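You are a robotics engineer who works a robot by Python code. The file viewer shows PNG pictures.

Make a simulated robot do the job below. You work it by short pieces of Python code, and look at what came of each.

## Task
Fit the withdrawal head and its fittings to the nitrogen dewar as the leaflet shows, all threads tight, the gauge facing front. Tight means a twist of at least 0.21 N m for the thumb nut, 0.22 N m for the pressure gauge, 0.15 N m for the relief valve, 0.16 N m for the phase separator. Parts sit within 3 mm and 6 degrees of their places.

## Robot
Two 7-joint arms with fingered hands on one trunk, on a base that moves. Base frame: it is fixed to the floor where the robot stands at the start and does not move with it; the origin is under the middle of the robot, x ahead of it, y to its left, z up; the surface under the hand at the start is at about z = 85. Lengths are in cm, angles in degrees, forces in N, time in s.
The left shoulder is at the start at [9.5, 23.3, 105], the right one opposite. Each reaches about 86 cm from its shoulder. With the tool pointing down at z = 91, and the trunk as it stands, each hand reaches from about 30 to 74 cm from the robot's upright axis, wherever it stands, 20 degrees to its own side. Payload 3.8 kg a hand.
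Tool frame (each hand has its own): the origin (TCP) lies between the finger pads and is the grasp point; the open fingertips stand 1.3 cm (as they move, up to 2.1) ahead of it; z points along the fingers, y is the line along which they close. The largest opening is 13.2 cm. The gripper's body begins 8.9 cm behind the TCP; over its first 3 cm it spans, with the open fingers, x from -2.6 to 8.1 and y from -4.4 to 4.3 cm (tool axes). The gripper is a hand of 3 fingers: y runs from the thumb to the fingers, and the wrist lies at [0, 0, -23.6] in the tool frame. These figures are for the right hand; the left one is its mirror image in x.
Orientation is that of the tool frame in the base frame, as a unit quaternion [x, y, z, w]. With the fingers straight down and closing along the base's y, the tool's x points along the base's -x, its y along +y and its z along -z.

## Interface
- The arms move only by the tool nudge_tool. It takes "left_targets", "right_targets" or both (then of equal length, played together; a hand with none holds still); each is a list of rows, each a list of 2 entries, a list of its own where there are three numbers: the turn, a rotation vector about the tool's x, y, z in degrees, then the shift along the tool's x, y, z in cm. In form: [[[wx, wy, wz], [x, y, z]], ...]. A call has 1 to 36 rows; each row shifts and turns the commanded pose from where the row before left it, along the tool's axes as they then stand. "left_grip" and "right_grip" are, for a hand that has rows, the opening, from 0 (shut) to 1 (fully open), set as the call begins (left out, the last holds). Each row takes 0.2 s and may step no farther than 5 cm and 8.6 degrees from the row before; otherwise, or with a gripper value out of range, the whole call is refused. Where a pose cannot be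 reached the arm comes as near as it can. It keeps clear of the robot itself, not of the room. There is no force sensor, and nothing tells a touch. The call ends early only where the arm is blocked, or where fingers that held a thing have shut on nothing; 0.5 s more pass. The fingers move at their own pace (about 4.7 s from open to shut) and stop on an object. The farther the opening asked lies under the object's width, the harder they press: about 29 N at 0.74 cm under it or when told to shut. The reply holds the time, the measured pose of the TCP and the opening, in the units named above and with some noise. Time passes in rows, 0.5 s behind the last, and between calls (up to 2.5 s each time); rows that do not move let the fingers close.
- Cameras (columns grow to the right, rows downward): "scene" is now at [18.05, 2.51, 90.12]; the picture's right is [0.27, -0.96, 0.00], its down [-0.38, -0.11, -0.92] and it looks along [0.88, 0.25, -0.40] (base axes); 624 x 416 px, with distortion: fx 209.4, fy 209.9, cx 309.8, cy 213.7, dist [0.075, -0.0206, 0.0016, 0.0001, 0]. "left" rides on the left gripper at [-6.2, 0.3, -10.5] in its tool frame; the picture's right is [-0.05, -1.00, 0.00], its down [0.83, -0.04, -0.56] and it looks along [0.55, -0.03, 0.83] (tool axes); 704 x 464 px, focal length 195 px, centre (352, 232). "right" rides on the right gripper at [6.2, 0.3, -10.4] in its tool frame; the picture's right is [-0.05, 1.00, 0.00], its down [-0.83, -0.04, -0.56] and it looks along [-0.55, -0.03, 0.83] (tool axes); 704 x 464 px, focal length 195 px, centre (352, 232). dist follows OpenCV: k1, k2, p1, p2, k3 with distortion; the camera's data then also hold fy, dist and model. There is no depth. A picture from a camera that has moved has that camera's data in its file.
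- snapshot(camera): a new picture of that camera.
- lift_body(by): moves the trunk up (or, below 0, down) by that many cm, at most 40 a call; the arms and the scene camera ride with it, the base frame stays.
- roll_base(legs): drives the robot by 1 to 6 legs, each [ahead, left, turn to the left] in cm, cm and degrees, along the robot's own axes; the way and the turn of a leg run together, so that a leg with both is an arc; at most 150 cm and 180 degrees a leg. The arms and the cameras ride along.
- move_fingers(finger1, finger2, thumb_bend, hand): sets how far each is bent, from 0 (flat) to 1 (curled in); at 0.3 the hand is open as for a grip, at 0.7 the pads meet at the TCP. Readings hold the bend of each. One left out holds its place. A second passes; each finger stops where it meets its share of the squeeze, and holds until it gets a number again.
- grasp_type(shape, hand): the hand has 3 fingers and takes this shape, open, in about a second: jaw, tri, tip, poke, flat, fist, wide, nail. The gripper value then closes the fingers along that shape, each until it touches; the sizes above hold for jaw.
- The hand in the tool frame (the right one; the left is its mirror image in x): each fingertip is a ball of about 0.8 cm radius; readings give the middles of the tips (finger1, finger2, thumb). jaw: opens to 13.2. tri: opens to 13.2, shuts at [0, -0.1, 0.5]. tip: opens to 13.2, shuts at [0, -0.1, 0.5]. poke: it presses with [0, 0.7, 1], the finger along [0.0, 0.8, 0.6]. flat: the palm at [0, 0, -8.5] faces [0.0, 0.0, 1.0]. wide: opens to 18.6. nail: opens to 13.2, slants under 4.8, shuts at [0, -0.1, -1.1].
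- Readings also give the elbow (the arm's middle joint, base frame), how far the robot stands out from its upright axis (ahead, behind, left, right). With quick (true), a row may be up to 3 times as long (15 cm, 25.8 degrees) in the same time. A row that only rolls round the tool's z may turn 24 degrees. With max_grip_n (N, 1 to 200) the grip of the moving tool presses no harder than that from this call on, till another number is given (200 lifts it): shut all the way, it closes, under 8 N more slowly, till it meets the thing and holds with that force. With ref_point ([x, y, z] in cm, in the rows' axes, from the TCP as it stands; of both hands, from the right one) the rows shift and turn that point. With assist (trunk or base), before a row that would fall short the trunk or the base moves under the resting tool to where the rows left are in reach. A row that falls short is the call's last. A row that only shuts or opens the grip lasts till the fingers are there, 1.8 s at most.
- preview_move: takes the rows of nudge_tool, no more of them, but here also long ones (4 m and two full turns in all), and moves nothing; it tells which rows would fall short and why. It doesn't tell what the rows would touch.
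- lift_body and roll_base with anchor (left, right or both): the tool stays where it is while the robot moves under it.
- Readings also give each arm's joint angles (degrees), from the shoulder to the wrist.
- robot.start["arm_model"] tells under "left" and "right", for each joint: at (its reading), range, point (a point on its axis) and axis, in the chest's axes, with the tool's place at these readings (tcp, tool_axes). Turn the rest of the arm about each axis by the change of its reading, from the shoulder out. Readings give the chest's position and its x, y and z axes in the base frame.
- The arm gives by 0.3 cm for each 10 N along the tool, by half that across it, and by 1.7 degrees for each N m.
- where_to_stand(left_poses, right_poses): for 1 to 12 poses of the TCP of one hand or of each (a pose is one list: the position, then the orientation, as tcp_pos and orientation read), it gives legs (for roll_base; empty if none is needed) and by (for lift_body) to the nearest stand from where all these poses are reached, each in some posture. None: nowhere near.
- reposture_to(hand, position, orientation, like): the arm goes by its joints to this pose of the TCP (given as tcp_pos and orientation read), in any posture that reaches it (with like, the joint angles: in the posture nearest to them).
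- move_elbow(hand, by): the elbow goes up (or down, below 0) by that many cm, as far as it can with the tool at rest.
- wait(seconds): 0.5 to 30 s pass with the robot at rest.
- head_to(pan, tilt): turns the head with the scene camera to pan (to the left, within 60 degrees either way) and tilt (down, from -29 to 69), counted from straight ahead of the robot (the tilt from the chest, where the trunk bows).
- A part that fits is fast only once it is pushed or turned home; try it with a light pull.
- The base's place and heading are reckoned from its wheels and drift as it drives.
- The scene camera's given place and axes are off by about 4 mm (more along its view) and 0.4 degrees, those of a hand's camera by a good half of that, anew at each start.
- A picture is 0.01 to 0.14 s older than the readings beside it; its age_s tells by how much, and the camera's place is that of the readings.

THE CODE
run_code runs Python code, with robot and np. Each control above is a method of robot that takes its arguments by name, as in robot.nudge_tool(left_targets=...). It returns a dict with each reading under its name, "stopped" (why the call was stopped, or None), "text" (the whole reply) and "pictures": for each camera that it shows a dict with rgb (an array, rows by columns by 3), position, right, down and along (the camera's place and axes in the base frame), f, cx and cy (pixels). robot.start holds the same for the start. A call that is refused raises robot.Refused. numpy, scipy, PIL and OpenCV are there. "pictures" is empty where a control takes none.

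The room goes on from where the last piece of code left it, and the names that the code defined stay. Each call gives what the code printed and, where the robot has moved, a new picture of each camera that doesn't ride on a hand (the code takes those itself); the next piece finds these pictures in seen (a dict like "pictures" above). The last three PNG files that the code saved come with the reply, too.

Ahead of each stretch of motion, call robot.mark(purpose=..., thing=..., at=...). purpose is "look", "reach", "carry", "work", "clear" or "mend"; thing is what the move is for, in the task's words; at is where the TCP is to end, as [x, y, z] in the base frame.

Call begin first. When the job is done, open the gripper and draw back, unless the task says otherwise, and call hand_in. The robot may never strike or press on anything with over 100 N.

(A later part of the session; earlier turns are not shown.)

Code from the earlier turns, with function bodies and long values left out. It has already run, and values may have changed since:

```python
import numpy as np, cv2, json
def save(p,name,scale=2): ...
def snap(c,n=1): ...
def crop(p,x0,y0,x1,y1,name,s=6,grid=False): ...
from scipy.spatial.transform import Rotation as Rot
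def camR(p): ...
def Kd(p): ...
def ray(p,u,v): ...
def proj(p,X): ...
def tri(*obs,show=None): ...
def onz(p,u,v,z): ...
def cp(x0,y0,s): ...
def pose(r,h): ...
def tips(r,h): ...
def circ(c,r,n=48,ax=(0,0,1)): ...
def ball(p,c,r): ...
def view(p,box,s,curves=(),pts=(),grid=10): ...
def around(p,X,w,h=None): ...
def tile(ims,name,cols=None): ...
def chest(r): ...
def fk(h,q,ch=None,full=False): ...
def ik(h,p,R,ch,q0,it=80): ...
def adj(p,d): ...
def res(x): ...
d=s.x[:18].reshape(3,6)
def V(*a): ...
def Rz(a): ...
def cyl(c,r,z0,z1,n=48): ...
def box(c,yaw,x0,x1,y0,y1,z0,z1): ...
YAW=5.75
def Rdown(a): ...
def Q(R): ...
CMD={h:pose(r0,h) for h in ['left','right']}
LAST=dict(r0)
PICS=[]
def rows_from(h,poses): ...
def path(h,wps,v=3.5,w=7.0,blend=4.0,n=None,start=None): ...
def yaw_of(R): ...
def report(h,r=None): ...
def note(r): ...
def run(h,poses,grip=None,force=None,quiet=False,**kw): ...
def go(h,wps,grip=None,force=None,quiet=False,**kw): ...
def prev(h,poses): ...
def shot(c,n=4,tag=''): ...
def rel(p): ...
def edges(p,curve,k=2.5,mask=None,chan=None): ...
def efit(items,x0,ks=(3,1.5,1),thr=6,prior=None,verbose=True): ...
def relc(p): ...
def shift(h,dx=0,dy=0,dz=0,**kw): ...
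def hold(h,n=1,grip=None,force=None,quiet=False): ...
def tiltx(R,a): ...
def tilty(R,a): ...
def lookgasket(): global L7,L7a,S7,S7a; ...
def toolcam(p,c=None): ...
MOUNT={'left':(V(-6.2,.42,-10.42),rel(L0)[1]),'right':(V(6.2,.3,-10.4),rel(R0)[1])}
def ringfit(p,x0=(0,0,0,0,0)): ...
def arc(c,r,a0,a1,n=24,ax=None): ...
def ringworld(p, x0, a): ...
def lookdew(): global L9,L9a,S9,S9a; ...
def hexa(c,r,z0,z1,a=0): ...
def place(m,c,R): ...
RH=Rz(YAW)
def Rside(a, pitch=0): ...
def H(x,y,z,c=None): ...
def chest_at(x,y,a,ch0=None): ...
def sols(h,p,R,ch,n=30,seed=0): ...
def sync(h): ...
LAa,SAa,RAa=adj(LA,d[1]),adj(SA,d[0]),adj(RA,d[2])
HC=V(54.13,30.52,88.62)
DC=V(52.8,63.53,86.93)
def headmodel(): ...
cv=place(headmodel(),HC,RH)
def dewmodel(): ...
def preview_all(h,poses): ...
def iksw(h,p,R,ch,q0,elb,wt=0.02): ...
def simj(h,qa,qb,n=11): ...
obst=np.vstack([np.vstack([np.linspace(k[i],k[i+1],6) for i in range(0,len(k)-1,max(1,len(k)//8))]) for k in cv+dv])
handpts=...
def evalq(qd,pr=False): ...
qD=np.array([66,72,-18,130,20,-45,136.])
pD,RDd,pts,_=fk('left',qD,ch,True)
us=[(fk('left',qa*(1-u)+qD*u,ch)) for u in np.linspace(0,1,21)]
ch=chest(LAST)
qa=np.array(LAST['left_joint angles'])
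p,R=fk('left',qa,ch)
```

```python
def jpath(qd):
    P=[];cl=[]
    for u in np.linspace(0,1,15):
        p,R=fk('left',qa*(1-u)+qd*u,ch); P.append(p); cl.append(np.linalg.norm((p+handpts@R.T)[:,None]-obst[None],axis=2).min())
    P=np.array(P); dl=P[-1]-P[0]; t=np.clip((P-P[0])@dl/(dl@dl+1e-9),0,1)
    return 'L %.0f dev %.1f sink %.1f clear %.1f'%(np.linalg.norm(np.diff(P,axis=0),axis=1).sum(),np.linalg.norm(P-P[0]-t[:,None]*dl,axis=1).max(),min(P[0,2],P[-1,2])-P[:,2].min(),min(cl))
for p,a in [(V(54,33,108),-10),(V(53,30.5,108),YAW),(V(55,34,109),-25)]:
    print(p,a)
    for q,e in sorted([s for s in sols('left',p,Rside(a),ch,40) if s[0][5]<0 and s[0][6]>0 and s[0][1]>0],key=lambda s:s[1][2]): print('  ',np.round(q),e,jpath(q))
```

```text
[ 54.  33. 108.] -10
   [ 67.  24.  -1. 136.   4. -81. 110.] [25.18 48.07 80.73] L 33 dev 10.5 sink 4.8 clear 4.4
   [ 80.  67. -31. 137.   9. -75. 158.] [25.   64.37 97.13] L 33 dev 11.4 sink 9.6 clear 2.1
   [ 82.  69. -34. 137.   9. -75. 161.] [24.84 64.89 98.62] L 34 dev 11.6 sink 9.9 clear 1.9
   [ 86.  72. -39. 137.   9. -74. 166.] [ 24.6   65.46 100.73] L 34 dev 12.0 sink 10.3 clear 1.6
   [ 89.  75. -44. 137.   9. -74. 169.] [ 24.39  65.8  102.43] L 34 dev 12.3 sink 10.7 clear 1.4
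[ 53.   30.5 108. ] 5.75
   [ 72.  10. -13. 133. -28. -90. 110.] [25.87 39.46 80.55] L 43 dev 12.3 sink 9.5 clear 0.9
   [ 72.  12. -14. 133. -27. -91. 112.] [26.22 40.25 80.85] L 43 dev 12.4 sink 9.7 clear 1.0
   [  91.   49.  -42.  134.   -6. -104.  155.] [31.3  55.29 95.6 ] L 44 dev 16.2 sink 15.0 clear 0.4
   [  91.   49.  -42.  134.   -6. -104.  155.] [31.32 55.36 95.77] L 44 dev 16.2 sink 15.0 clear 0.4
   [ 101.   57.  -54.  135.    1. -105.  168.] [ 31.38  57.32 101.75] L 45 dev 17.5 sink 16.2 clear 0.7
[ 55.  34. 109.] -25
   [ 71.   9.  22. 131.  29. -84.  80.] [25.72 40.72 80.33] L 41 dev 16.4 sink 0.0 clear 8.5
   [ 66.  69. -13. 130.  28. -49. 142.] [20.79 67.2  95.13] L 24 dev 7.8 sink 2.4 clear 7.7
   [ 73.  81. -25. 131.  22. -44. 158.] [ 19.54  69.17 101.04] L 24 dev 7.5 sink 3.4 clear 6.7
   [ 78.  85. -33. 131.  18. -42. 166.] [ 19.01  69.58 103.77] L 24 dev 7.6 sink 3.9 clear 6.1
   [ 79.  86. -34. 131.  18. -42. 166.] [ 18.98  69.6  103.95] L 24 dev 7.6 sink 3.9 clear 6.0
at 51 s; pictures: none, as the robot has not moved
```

```python
robot.mark(purpose='reach',thing='withdrawal head',at=H(-.3,0,2.1).tolist())
qD,e,elb=iksw('left',V(55,34,109),Rside(-22),ch,[66,35,8,131,25,-68,105],V(24,55,82)); print(np.round(qD),e,elb,jpath(qD))
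r=robot.reposture_to(hand='left',position=[55,34,109],orientation=Q(Rside(-22)),like=qD.tolist()); note(r); sync('left'); report('left')
ps=path('left',[(H(-3.8,1,11),Rside(YAW-10,3)),(H(-3.6,0,2.7),Rside(YAW))],v=2.5,w=5); prev('left',ps)
big=ps[2::3]+[(H(-.3,0,2.15+z),Rside(YAW)) for z in range(0,52,7)]+[(H(-.3,y,51.5),Rside(YAW)) for y in (11,22,33)]+[(H(-.3,0,3.3+z,DC),Rside(YAW)) for z in range(48,-1,-4)]
prev('left',big)
```

```text
[ 65.  36.   5. 131.  28. -70. 109.] 0.0006474938914313069 [24.38 54.6  82.91] L 30 dev 11.0 sink 1.2 clear 8.1
t=52.7 left p=[ 54.87  34.05 109.08] yaw=-164.5 dp=[0. 0. 0.] dR=[-0.24  0.09 -0.15] w=5.8 q=[5.0, 145.3, 19.6, 127.2, 163.5, 45.4, 61.0] elb=[14.86, 59.75, 126.06]
left hand would fall short: row 1, 2, 3, 4, 5, 6, 7, 9 (row 1: joint 2, 5 at its end (1 is at the shoulder); short by 0.4 cm and 1.0 degrees; another posture of the arm reaches the last pose; with assist the robot looks for a place from which the rows are in reach)
left hand would fall short: row 1, 2, 3, 4, 5, 6, 7, 8, 9, 10, 11, 12, 13, 14, 15, 16, 17, 18, 19 (row 1: joint 2, 5 at its end (1 is at the shoulder); short by 4.2 cm and 8.0 degrees; another posture of the arm reaches the last pose; with assist the robot looks for a place from which the rows are in reach)
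at 53 s; pictures: scene
```

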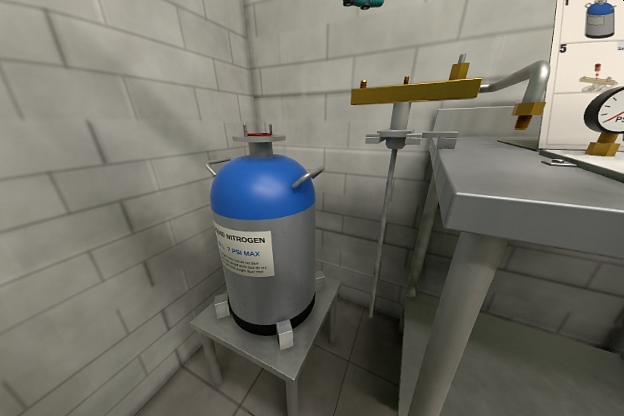

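```python
ch=chest(LAST); qa=np.array(LAST['left_joint angles'])
rest=[(H(-3.8,1,11),Rside(YAW-10,3)),(H(-3.6,0,2.7),Rside(YAW))]+[(H(-.3,0,2.15+z),Rside(YAW)) for z in (0,12,24,36,49)]+[(H(-.3,y,51.5),Rside(YAW)) for y in (16,33)]+[(H(-.3,0,3.3+z,DC),Rside(YAW)) for z in (40,30,20,10,0)]
def via(qs,n):
    qs=np.array([qa]+list(qs),float); T=np.r_[0,np.cumsum(np.linalg.norm(np.diff(qs,axis=0),axis=1))]
    return [fk('left',[np.interp(t,T,qs[:,k]) for k in range(7)],ch) for t in np.linspace(0,T[-1],n+1)[1:]]
for qs in [[qD],[[15,95,15,125,110,5,85],qD],[[10,90,20,125,140,25,40],[40,55,15,128,80,-20,70],qD],[[5,120,20,125,150,0,60],[20,70,20,125,100,-30,60],qD]]:
    v=via(qs,16); print(np.round(sum(np.linalg.norm(a[0]-b[0]) for a,b in zip(v,v[1:]))), np.round(np.array([a[0] for a in v]).min(0)),np.round(np.array([a[0] for a in v]).max(0))); prev('left',v+rest)
```

```text
20.0 [ 46.  34. 108.] [ 55.  35. 113.]
every row is in reach
23.0 [ 49.  34. 104.] [ 55.  42. 110.]
left hand would fall short: row 17, 18, 19, 20, 21, 22, 23, 24, 25, 26, 27 (row 17: joint 2, 5 at its end (1 is at the shoulder); short by 10.5 cm and 18.0 degrees; another posture of the arm reaches the last pose; with assist the robot looks for a place from which the rows are in reach)
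36.0 [ 48.  34. 108.] [ 55.  50. 112.]
left hand would fall short: row 17, 18, 19, 20, 21, 22, 23, 24, 25, 26, 27, 28, 29 (row 17: joint 1, 3, 5 at its end (1 is at the shoulder); short by 10.3 cm and 19.0 degrees; another posture of the arm reaches the last pose; with assist the robot looks for a place from which the rows are in reach)
35.0 [47. 34. 97.] [ 55.  42. 109.]
left hand would fall short: row 16, 17, 18, 19, 20, 21, 22, 23, 24, 25, 26, 27, 28, 29 (row 16: joint 1, 3, 5 at its end (1 is at the shoulder); short by 0.8 cm and 1.0 degrees; another posture of the arm reaches the last pose; with assist the robot looks for a place from which the rows are in reach)
at 53 s; pictures: scene
```

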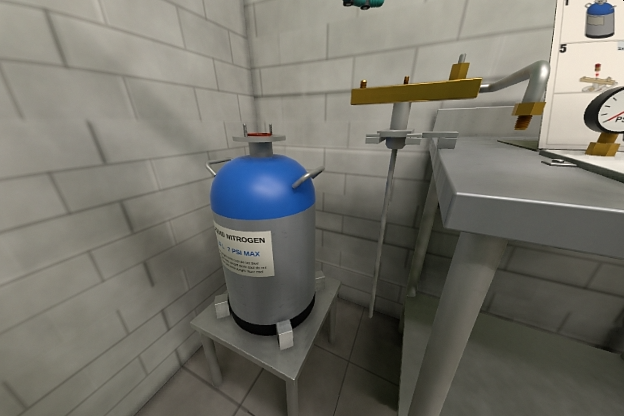

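```python
n=16
while True:
    v=via([qD],n); rw=rows_from('left',v)
    if max(np.linalg.norm(a) for a,b in rw)<8.5: break
    n+=1
print(n)
if prev('left',v+rest[:36-n]):
    r=run('left',v); prev('left',rest)
```

```text
16
every row is in reach
t=56.4 left p=[ 55.15  34.15 108.99] yaw=93.1 dp=[ 0.16  0.14 -0.11] dR=[-0.33  0.03  0.16] w=5.8 q=[65.2, 57.3, -6.5, 131.1, 27.2, -59.1, 132.2] elb=[22.5, 63.45, 89.75]
every row is in reach
at 56 s; pictures: scene
```

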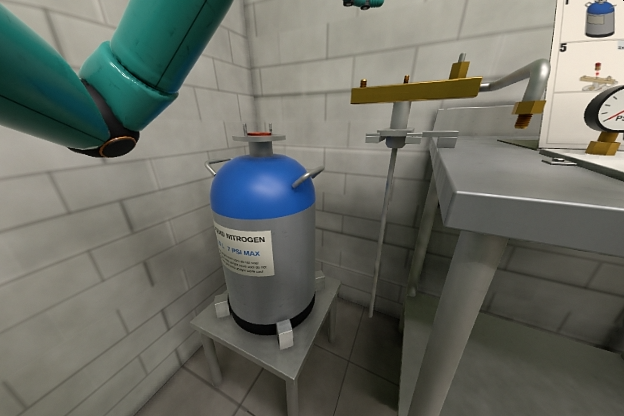

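```python
ps=path('left',[(H(-4.4,1,12),Rside(YAW-8,2)),(H(-3.9,0,2.8),Rside(YAW))],v=2.2,w=4.5)
if prev('left',ps):
    r=run('left',ps); print(r['left_fingertips'])
    LC=shot('left'); SC=shot('scene'); RC=shot('right'); LCa,SCa,RCa=adj(LC,d[1]),adj(SC,d[0]),adj(RC,d[2]); print(relc(LC),rel(LC)[0])
    view(LCa,(130,0,600,380),3,cv).save('a.png'); save(RC,'b.png')
```

```text
every row is in reach
t=59.0 left p=[50.22 29.84 91.32] yaw=33.9 dp=[-0.03 -0.29 -0.1 ] dR=[-0.26  0.39  0.16] w=5.8 q=[56.3, 34.0, -41.7, 132.9, -39.2, -86.5, 149.9] elb=[19.81, 53.37, 78.34]
[[-1.17, 3.69, 0.49], [1.2, 3.66, 0.47], [0.05, -3.84, 0.42]]
(array([ -6.23,   0.18, -10.67]), array([-26.18,  27.53, -90.22])) [ -6.25   0.47 -10.65]
at 59 s; pictures: scene, a.png, b.png
```

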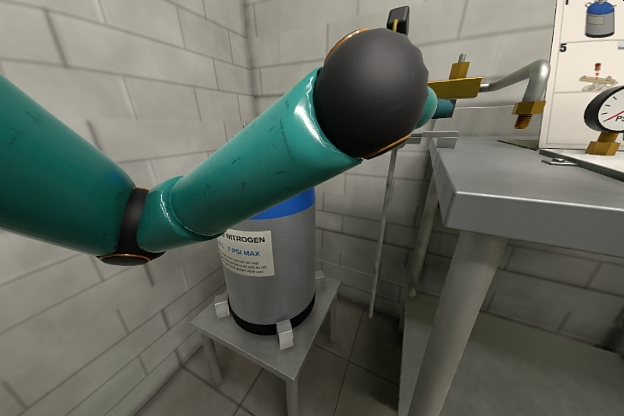

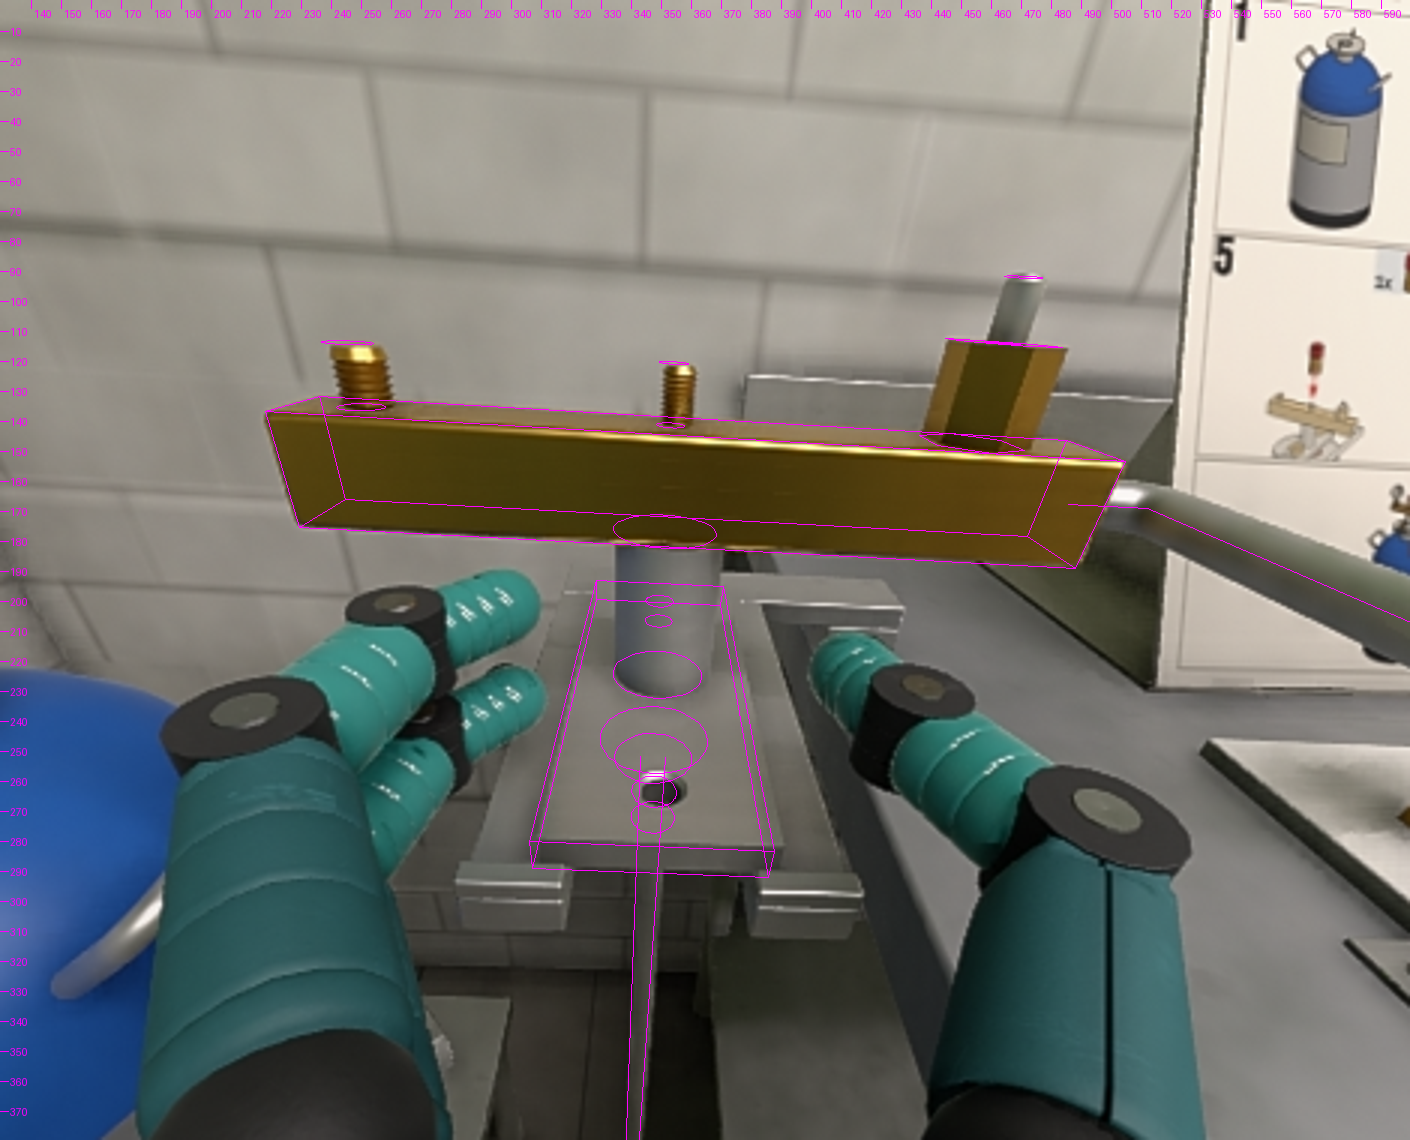

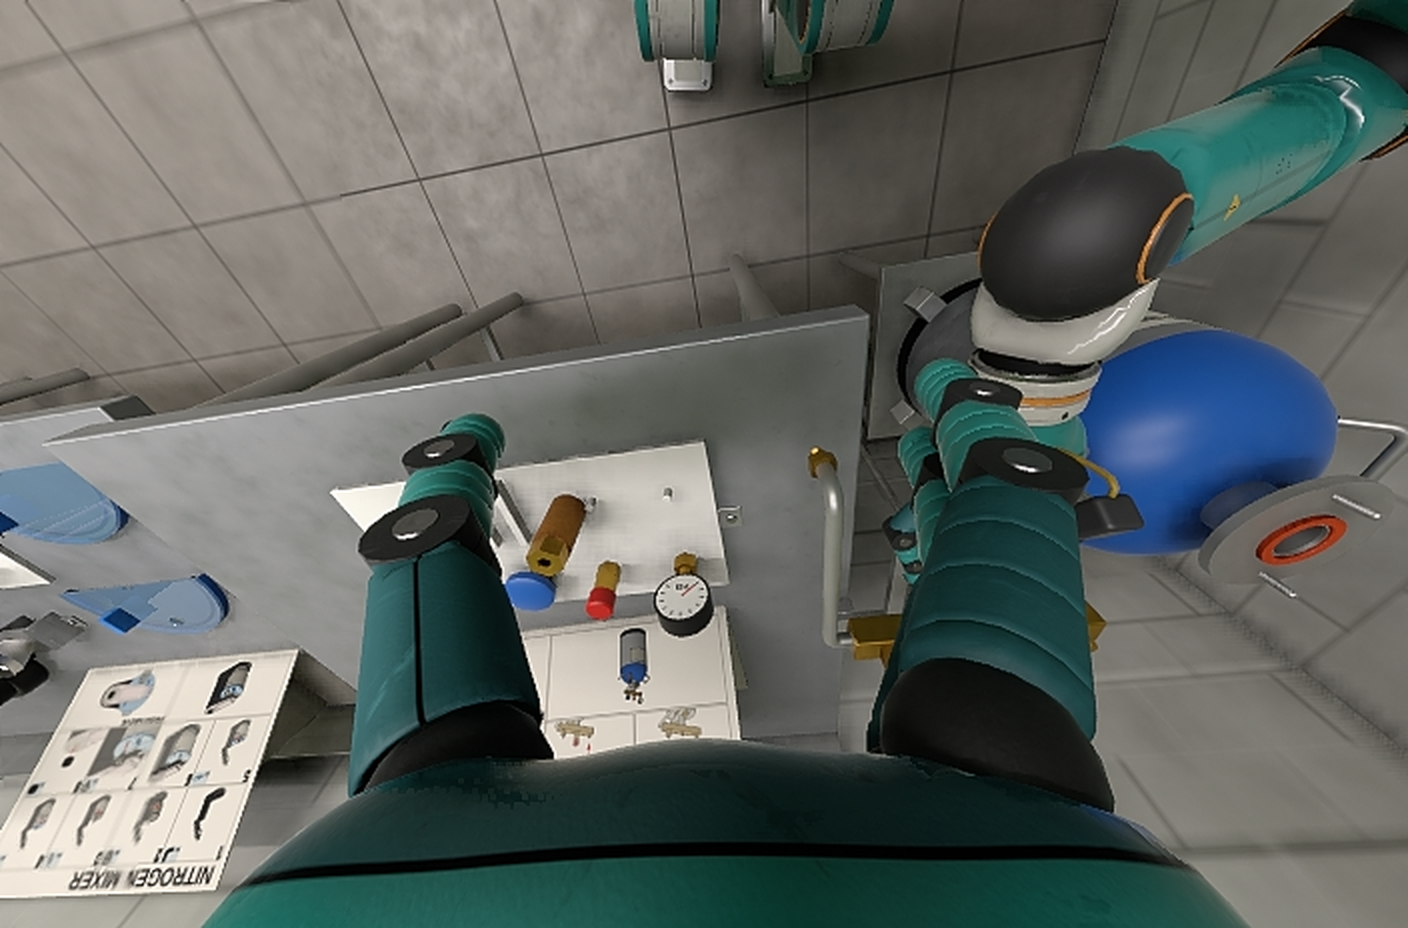

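```python
A=[];b=[]
for p in PICS:
    if p['cam']=='left':
        R=camR(p)@MOUNT['left'][1].T; A.append(np.hstack([R,np.eye(3)])); b.append(p['position']-pose(p['rd'],'left')[0])
x,*_=np.linalg.lstsq(np.vstack(A),np.concatenate(b),rcond=None); print(x,np.std(np.vstack(A)@x-np.concatenate(b)))
MOUNT['left']=(V(-6.48,.42,-10.47),MOUNT['left'][1])
def seg(a,b,n=20): return np.linspace(V(*a),V(*b),n)
HE=[seg((-1.15,8,4.25),(-1.15,2,4.25)),seg((-1.15,-2,4.25),(-1.15,-9.5,4.25)),seg((-1.15,8.5,4.5),(-1.15,8.5,6.4),10),seg((-1.15,-9.95,4.5),(-1.15,-9.95,6.4),10),seg((1.15,6,6.7),(1.15,-5,6.7)),
    seg((-6.6,2.2,0),(-6.6,-2.2,0),12),seg((-6.3,2.45,0),(-2,2.45,0),10),seg((-6.3,-2.45,0),(-2,-2.45,0),10),circ([-5,0,0],.5,20)]
def fitpose(p,curves,c0,R0,ks=(4,2,1),prior=(1,1,1,1,1,1)):
    f=lambda k:(lambda x:c0+x[:3]+k@(Rot.from_rotvec(np.radians(x[3:6])).as_matrix()@R0).T)
    x=efit([(p,f(k)) for k in curves],np.zeros(6),ks=ks,prior=prior,thr=4); return c0+x[:3],Rot.from_rotvec(np.radians(x[3:6])).as_matrix()@R0
def handcam(p,t=None,R=None):
    """camera placed by the fitted mount on a given tool pose (default: the commanded one)"""
    c=p['cam']; t=p['cmd'][c][0] if t is None else t; R=camR(p)@MOUNT[c][1].T if R is None else R
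    q=dict(p); q['position']=t+R@MOUNT[c][0]; q['right'],q['down'],q['along']=(R@MOUNT[c][1]).T; return q
LCh=handcam(LC); c,Rh=fitpose(LCh,HE,HC+(LCh['position']-LCa['position']),RH,prior=(1,1,1,.3,.3,1))
print('TCP in head frame',Rh.T@(CMD['left'][0]-c))
view(LCh,(200,80,520,310),5,place(headmodel(),c,Rh)).save('a.png')
tl=tips(LAST,'left'); view(SCa,(410,60,500,150),10,[ball(SCa,tl[2],.8)]+cv).save('b.png')
```

```text
[ -6.27   0.33 -10.4   -0.11   0.11  -0.02] 0.07949527261377988
fit [-0.106, -0.127, 0.029, -0.159, 1.391, 0.674] med 0.2 [20, 17, 0, 10, 20, 9, 10, 9, 13]
TCP in head frame [-4.15 -0.06  2.4 ]
at 59 s; pictures: a.png, b.png
```

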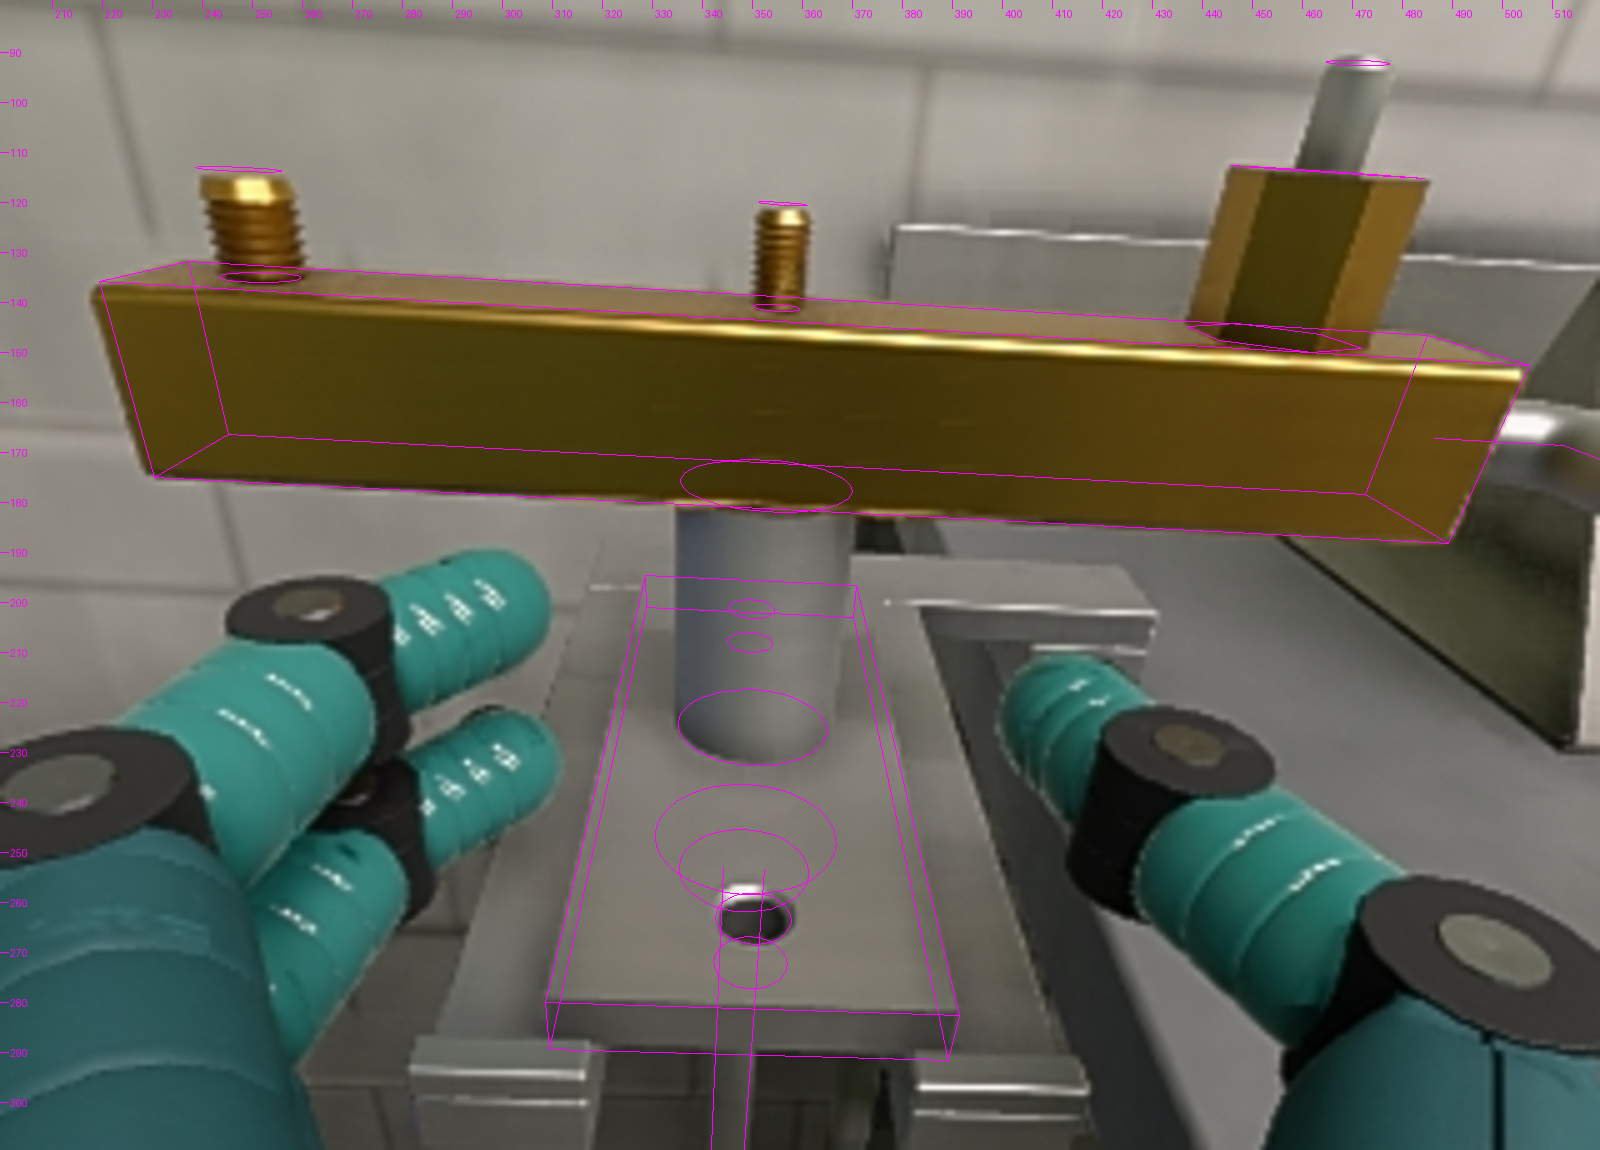

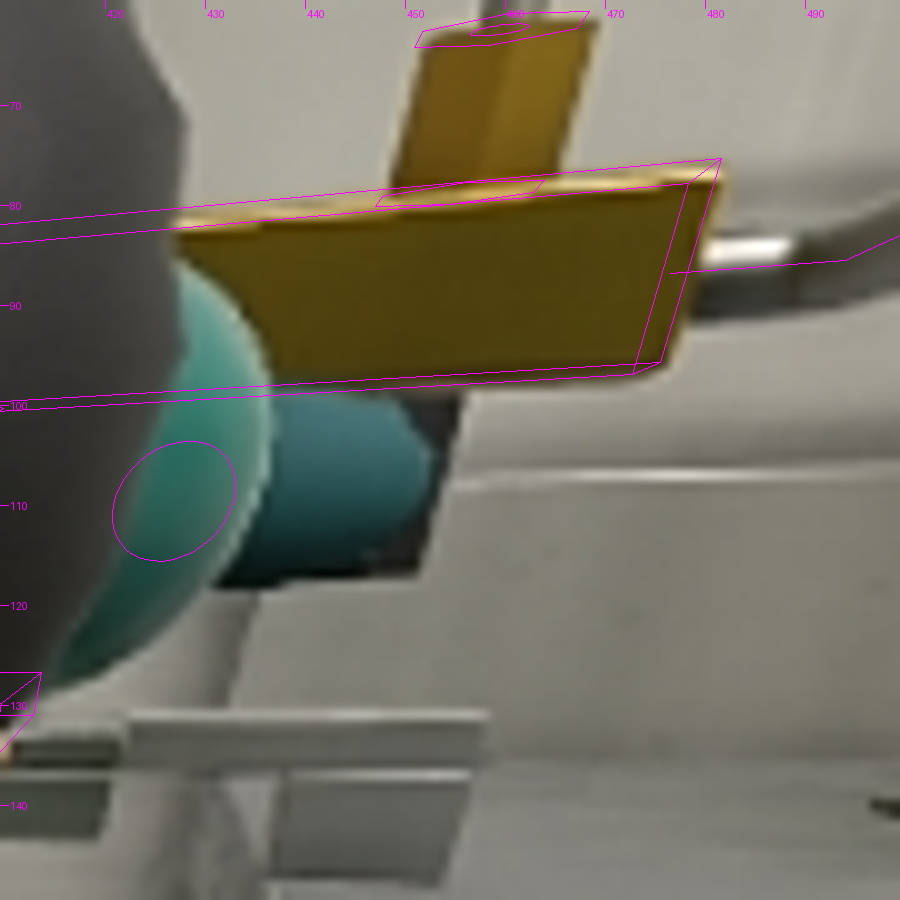

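```python
def zat(p,u,v,xy):
    o,rr=ray(p,u,v); t=((np.array(xy[:2])-o[:2])@rr[:2])/(rr[:2]@rr[:2]); return o+t*rr
p,R=pose(LAST,'left'); k=p+R@V(0,-5.7,-4)
print('knuckle',zat(SCa,448,107.9,k),k)
print('bar bottom',zat(SAa,430,98.9,H(-1.15,-4.5,0)),'plate top',zat(SAa,392,130.7,H(-6.6,0,0)), zat(SAa,397,128.6,H(-1.3,0,0)))
view(SAa,(370,95,440,140),18,grid=5).save('a.png')
```

```text
knuckle [46.85 23.25 91.27] [46.83 23.76 91.37]
bar bottom [53.41 26.2  92.85] plate top [47.56 29.87 88.53] [52.87 30.23 88.62]
at 59 s; pictures: a.png
```

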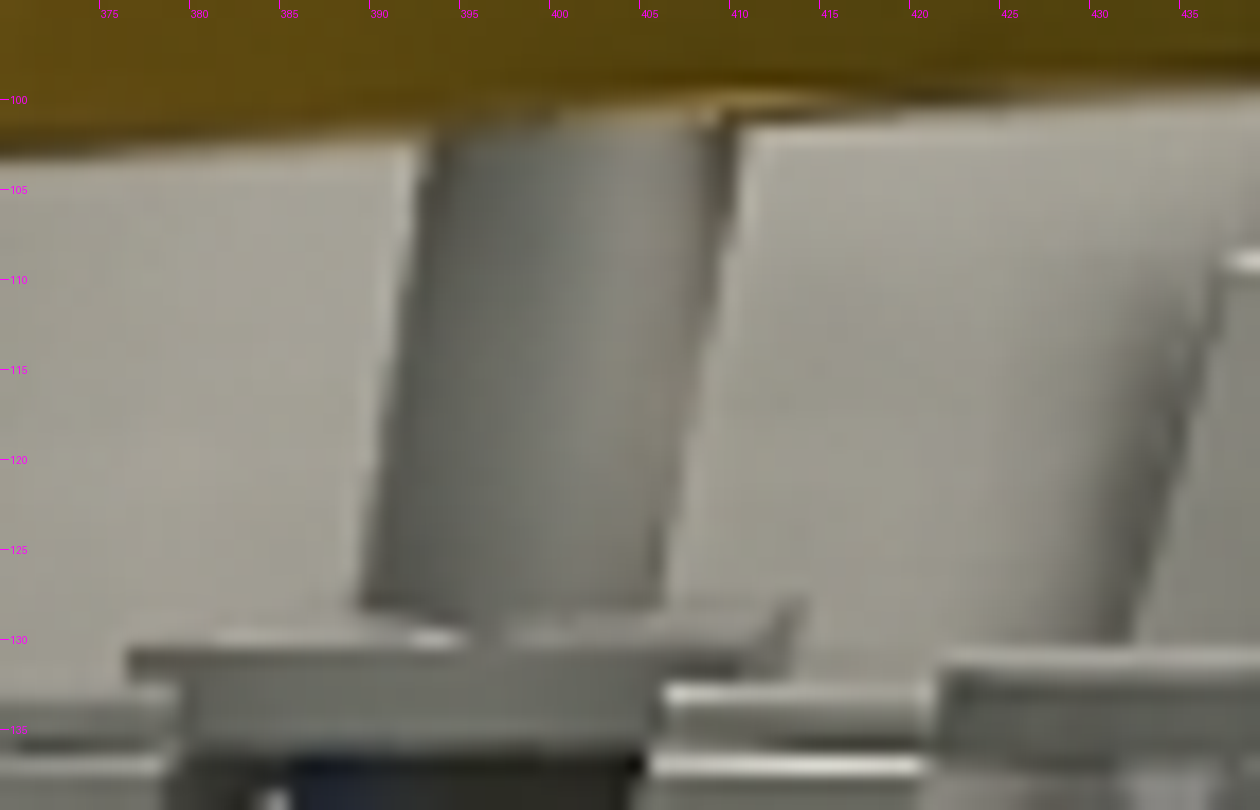

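```python
p,R=CMD['left']
r=go('left',[(p+RH@V(.5,.03,-.55),R),(p+RH@V(3.65,.1,-.55),R)],v=0.9,blend=.3); print(r['left_fingertips'])
def lookhead(c0,R0,box=(200,60,560,340),s=4):
    global LC,SC,LCa,SCa,LCh
    LC=shot('left'); SC=shot('scene'); LCa,SCa=adj(LC,d[1]),adj(SC,d[0]); LCh=handcam(LC); print(relc(LC))
    c,Rh=fitpose(LCh,HE,c0,R0,ks=(5,2,1),prior=(1,1,1,.3,.3,1)); print('TCP in head frame',Rh.T@(CMD['left'][0]-c))
    view(LCh,box,s,place(headmodel(),c,Rh)).save('a.png'); return c,Rh
c,Rh=lookhead(c,Rh)
view(SCa,(410,60,500,150),10).save('b.png'); view(LC,(250,170,450,300),7).save('c.png')
```

```text
t=60.5 left p=[53.94 30.47 90.73] yaw=21.4 dp=[ 0.07 -0.12 -0.14] dR=[-0.19  0.48  0.09] w=5.8 q=[58.1, 35.2, -39.3, 126.5, -36.0, -81.3, 152.7] elb=[20.69, 53.75, 79.32]
[[-1.17, 3.69, 0.49], [1.2, 3.66, 0.47], [0.05, -3.84, 0.42]]
(array([ -6.19,   0.24, -10.57]), array([-26.29,  27.5 , -90.08]))
fit [0.144, -0.157, -0.027, 0.293, -1.563, -0.046] med 0.2 [19, 18, 0, 10, 20, 12, 1, 10, 11]
TCP in head frame [-0.56  0.18  1.98]
at 61 s; pictures: scene, a.png, b.png, c.png
```

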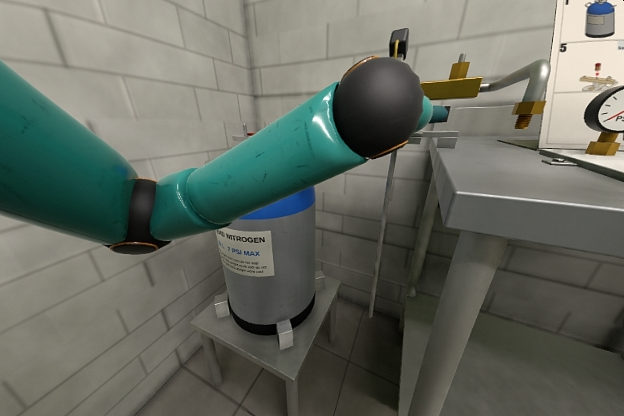

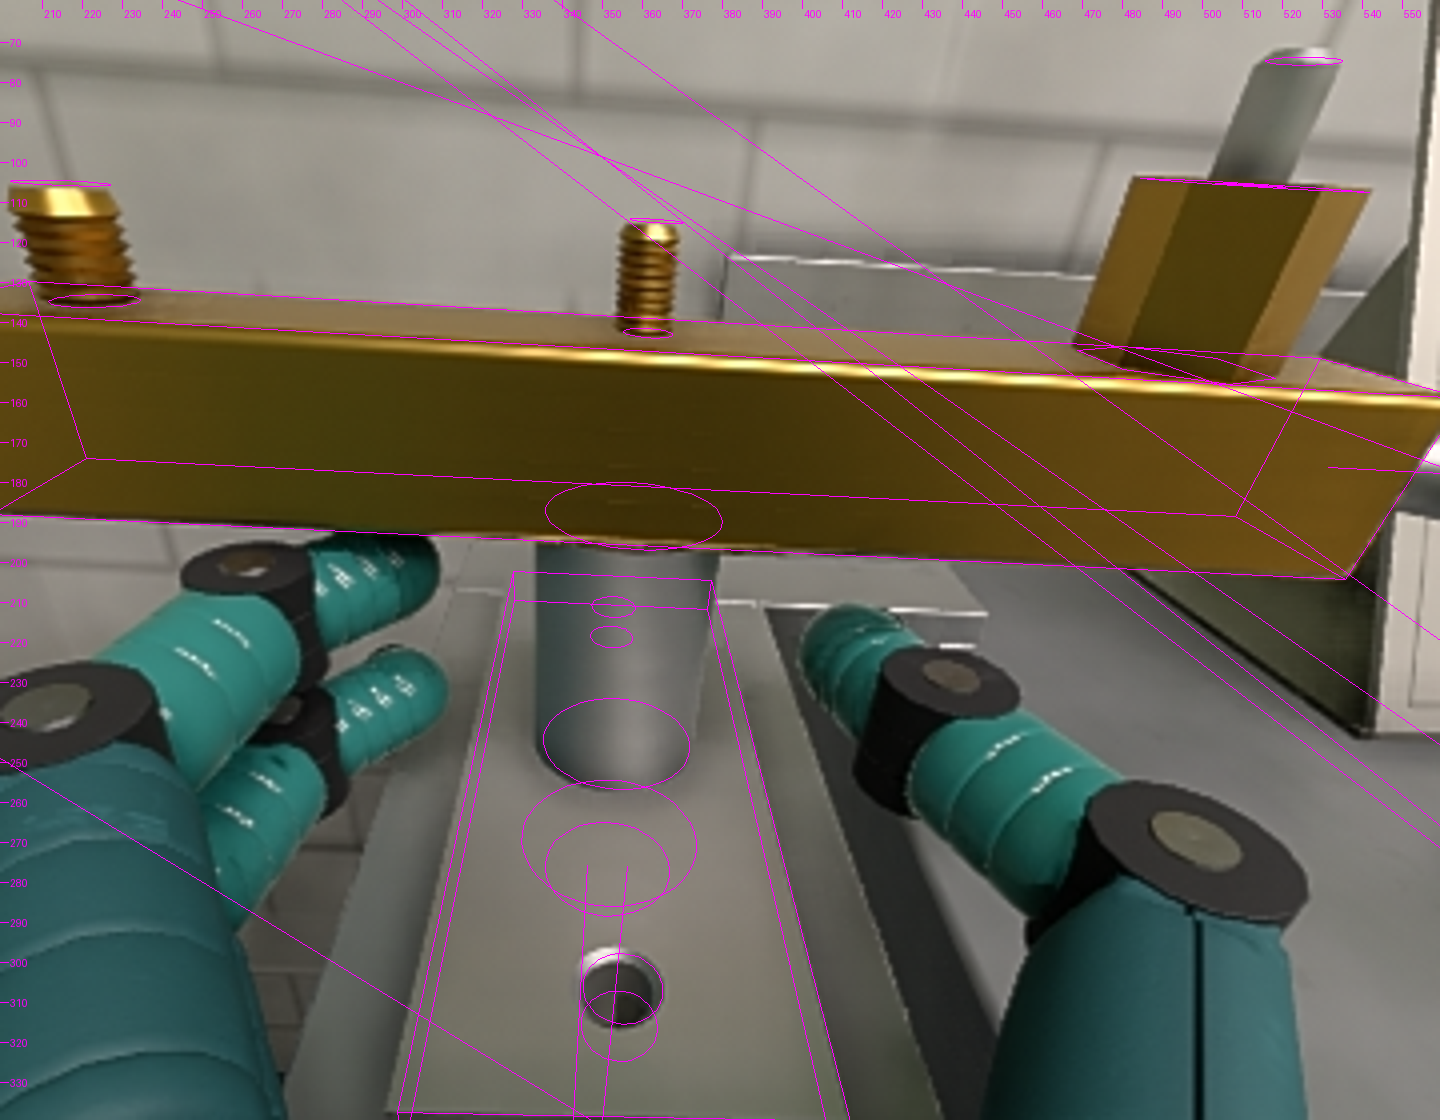

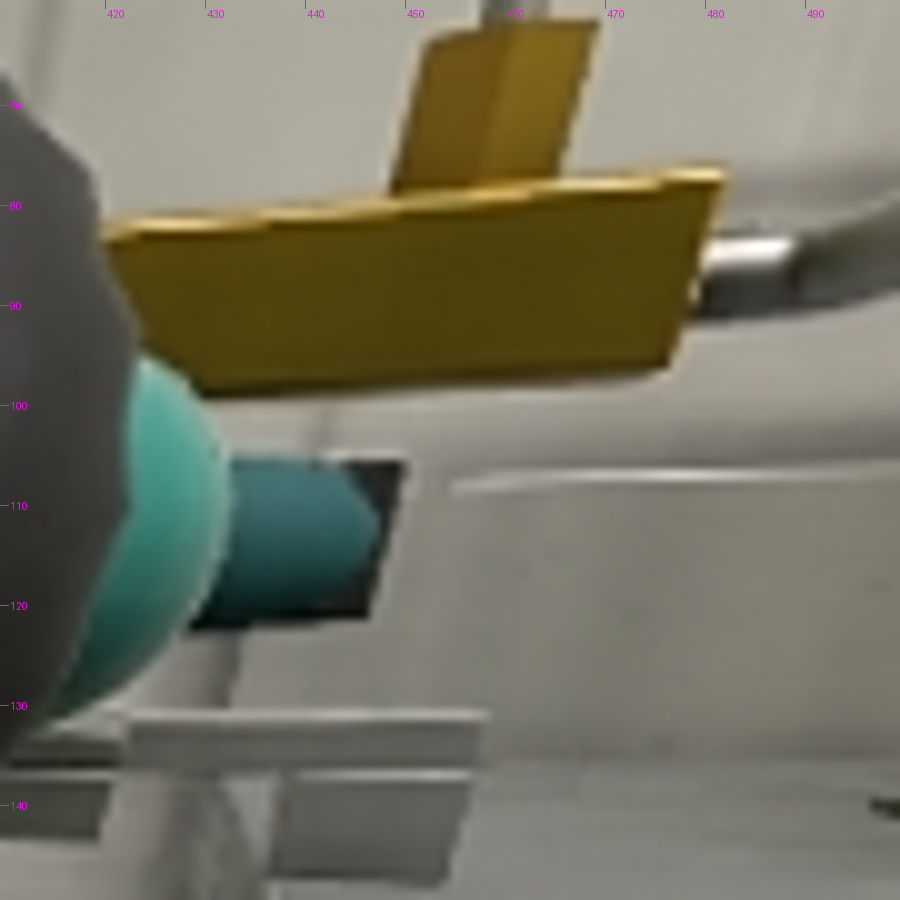

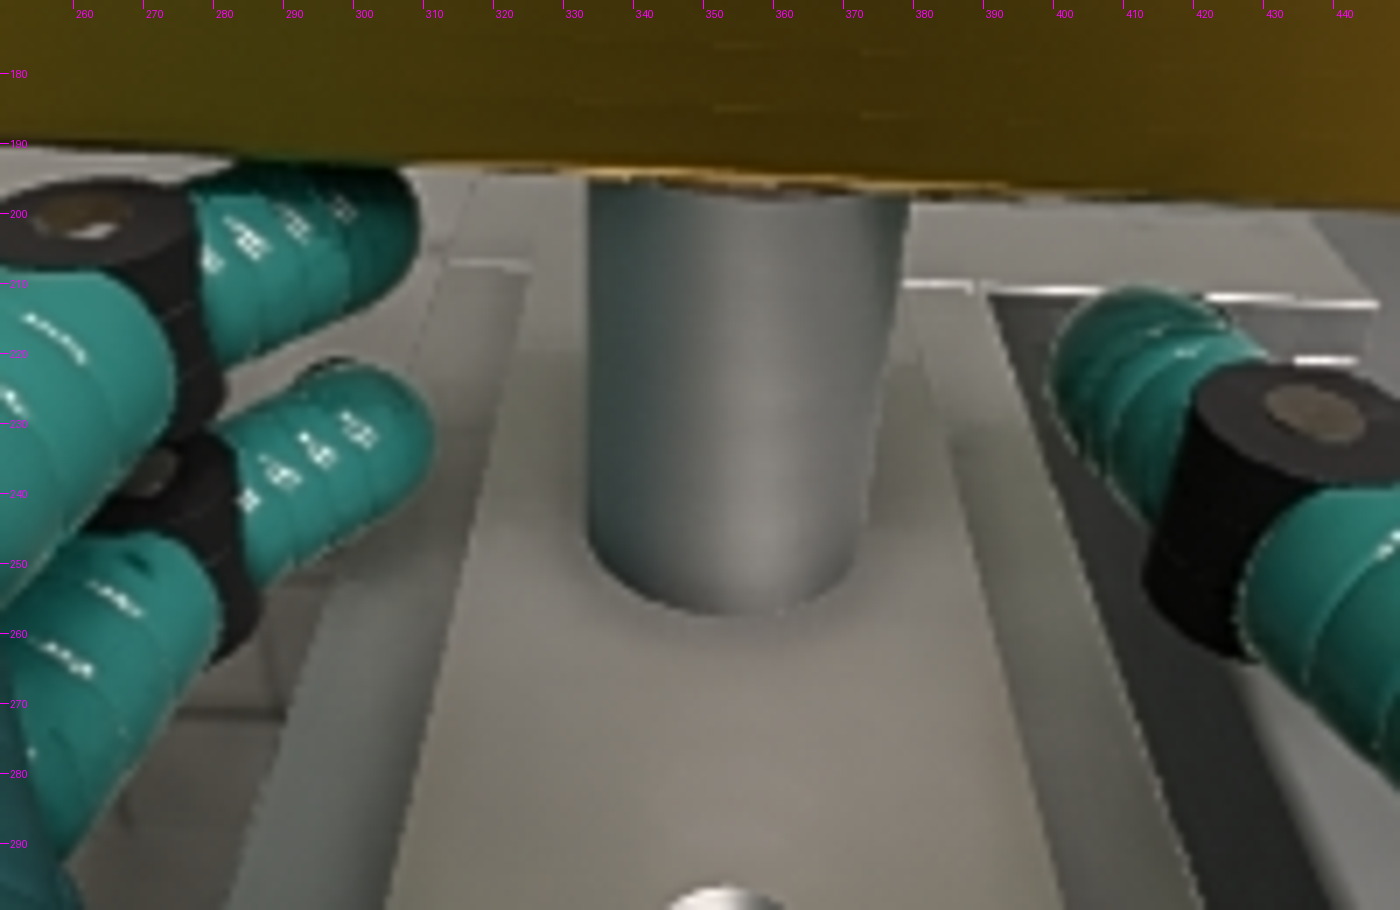

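```python
p,R=CMD['left']; t=p+RH@V(.25,-.05,.06)
r=run('left',[(t,R)]*8,grip=0,force=200); print(r['left_fingertips'])
c,Rh=lookhead(c,Rh); print(c,np.degrees(Rot.from_matrix(Rh).as_rotvec())); view(LC,(250,170,450,340),7).save('c.png')
view(SCa,(340,40,560,330),4,cv).save('b.png')
```

```text
t=62.6 left p=[54.23 30.44 90.94] yaw=17.1 dp=[ 0.11 -0.13  0.01] dR=[-0.1   0.32  0.33] w=2.44 q=[58.4, 35.0, -39.0, 126.0, -35.8, -81.1, 152.5] elb=[20.96, 53.5, 79.31]
[[-1.22, 2.03, 0.58], [1.15, 2.0, 0.48], [-0.03, -1.76, 0.33]]
(array([ -6.31,   0.22, -10.34]), array([-26.31,  27.45, -89.98]))
fit [-0.045, 0.012, -0.025, 0.003, 0.006, -0.099] med 0.2 [19, 19, 0, 9, 20, 12, 1, 10, 13]
TCP in head frame [-0.27  0.11  2.06]
[54.41 30.5  88.87] [ 0.12 -0.17  6.28]
at 63 s; pictures: scene, a.png, c.png, b.png
```

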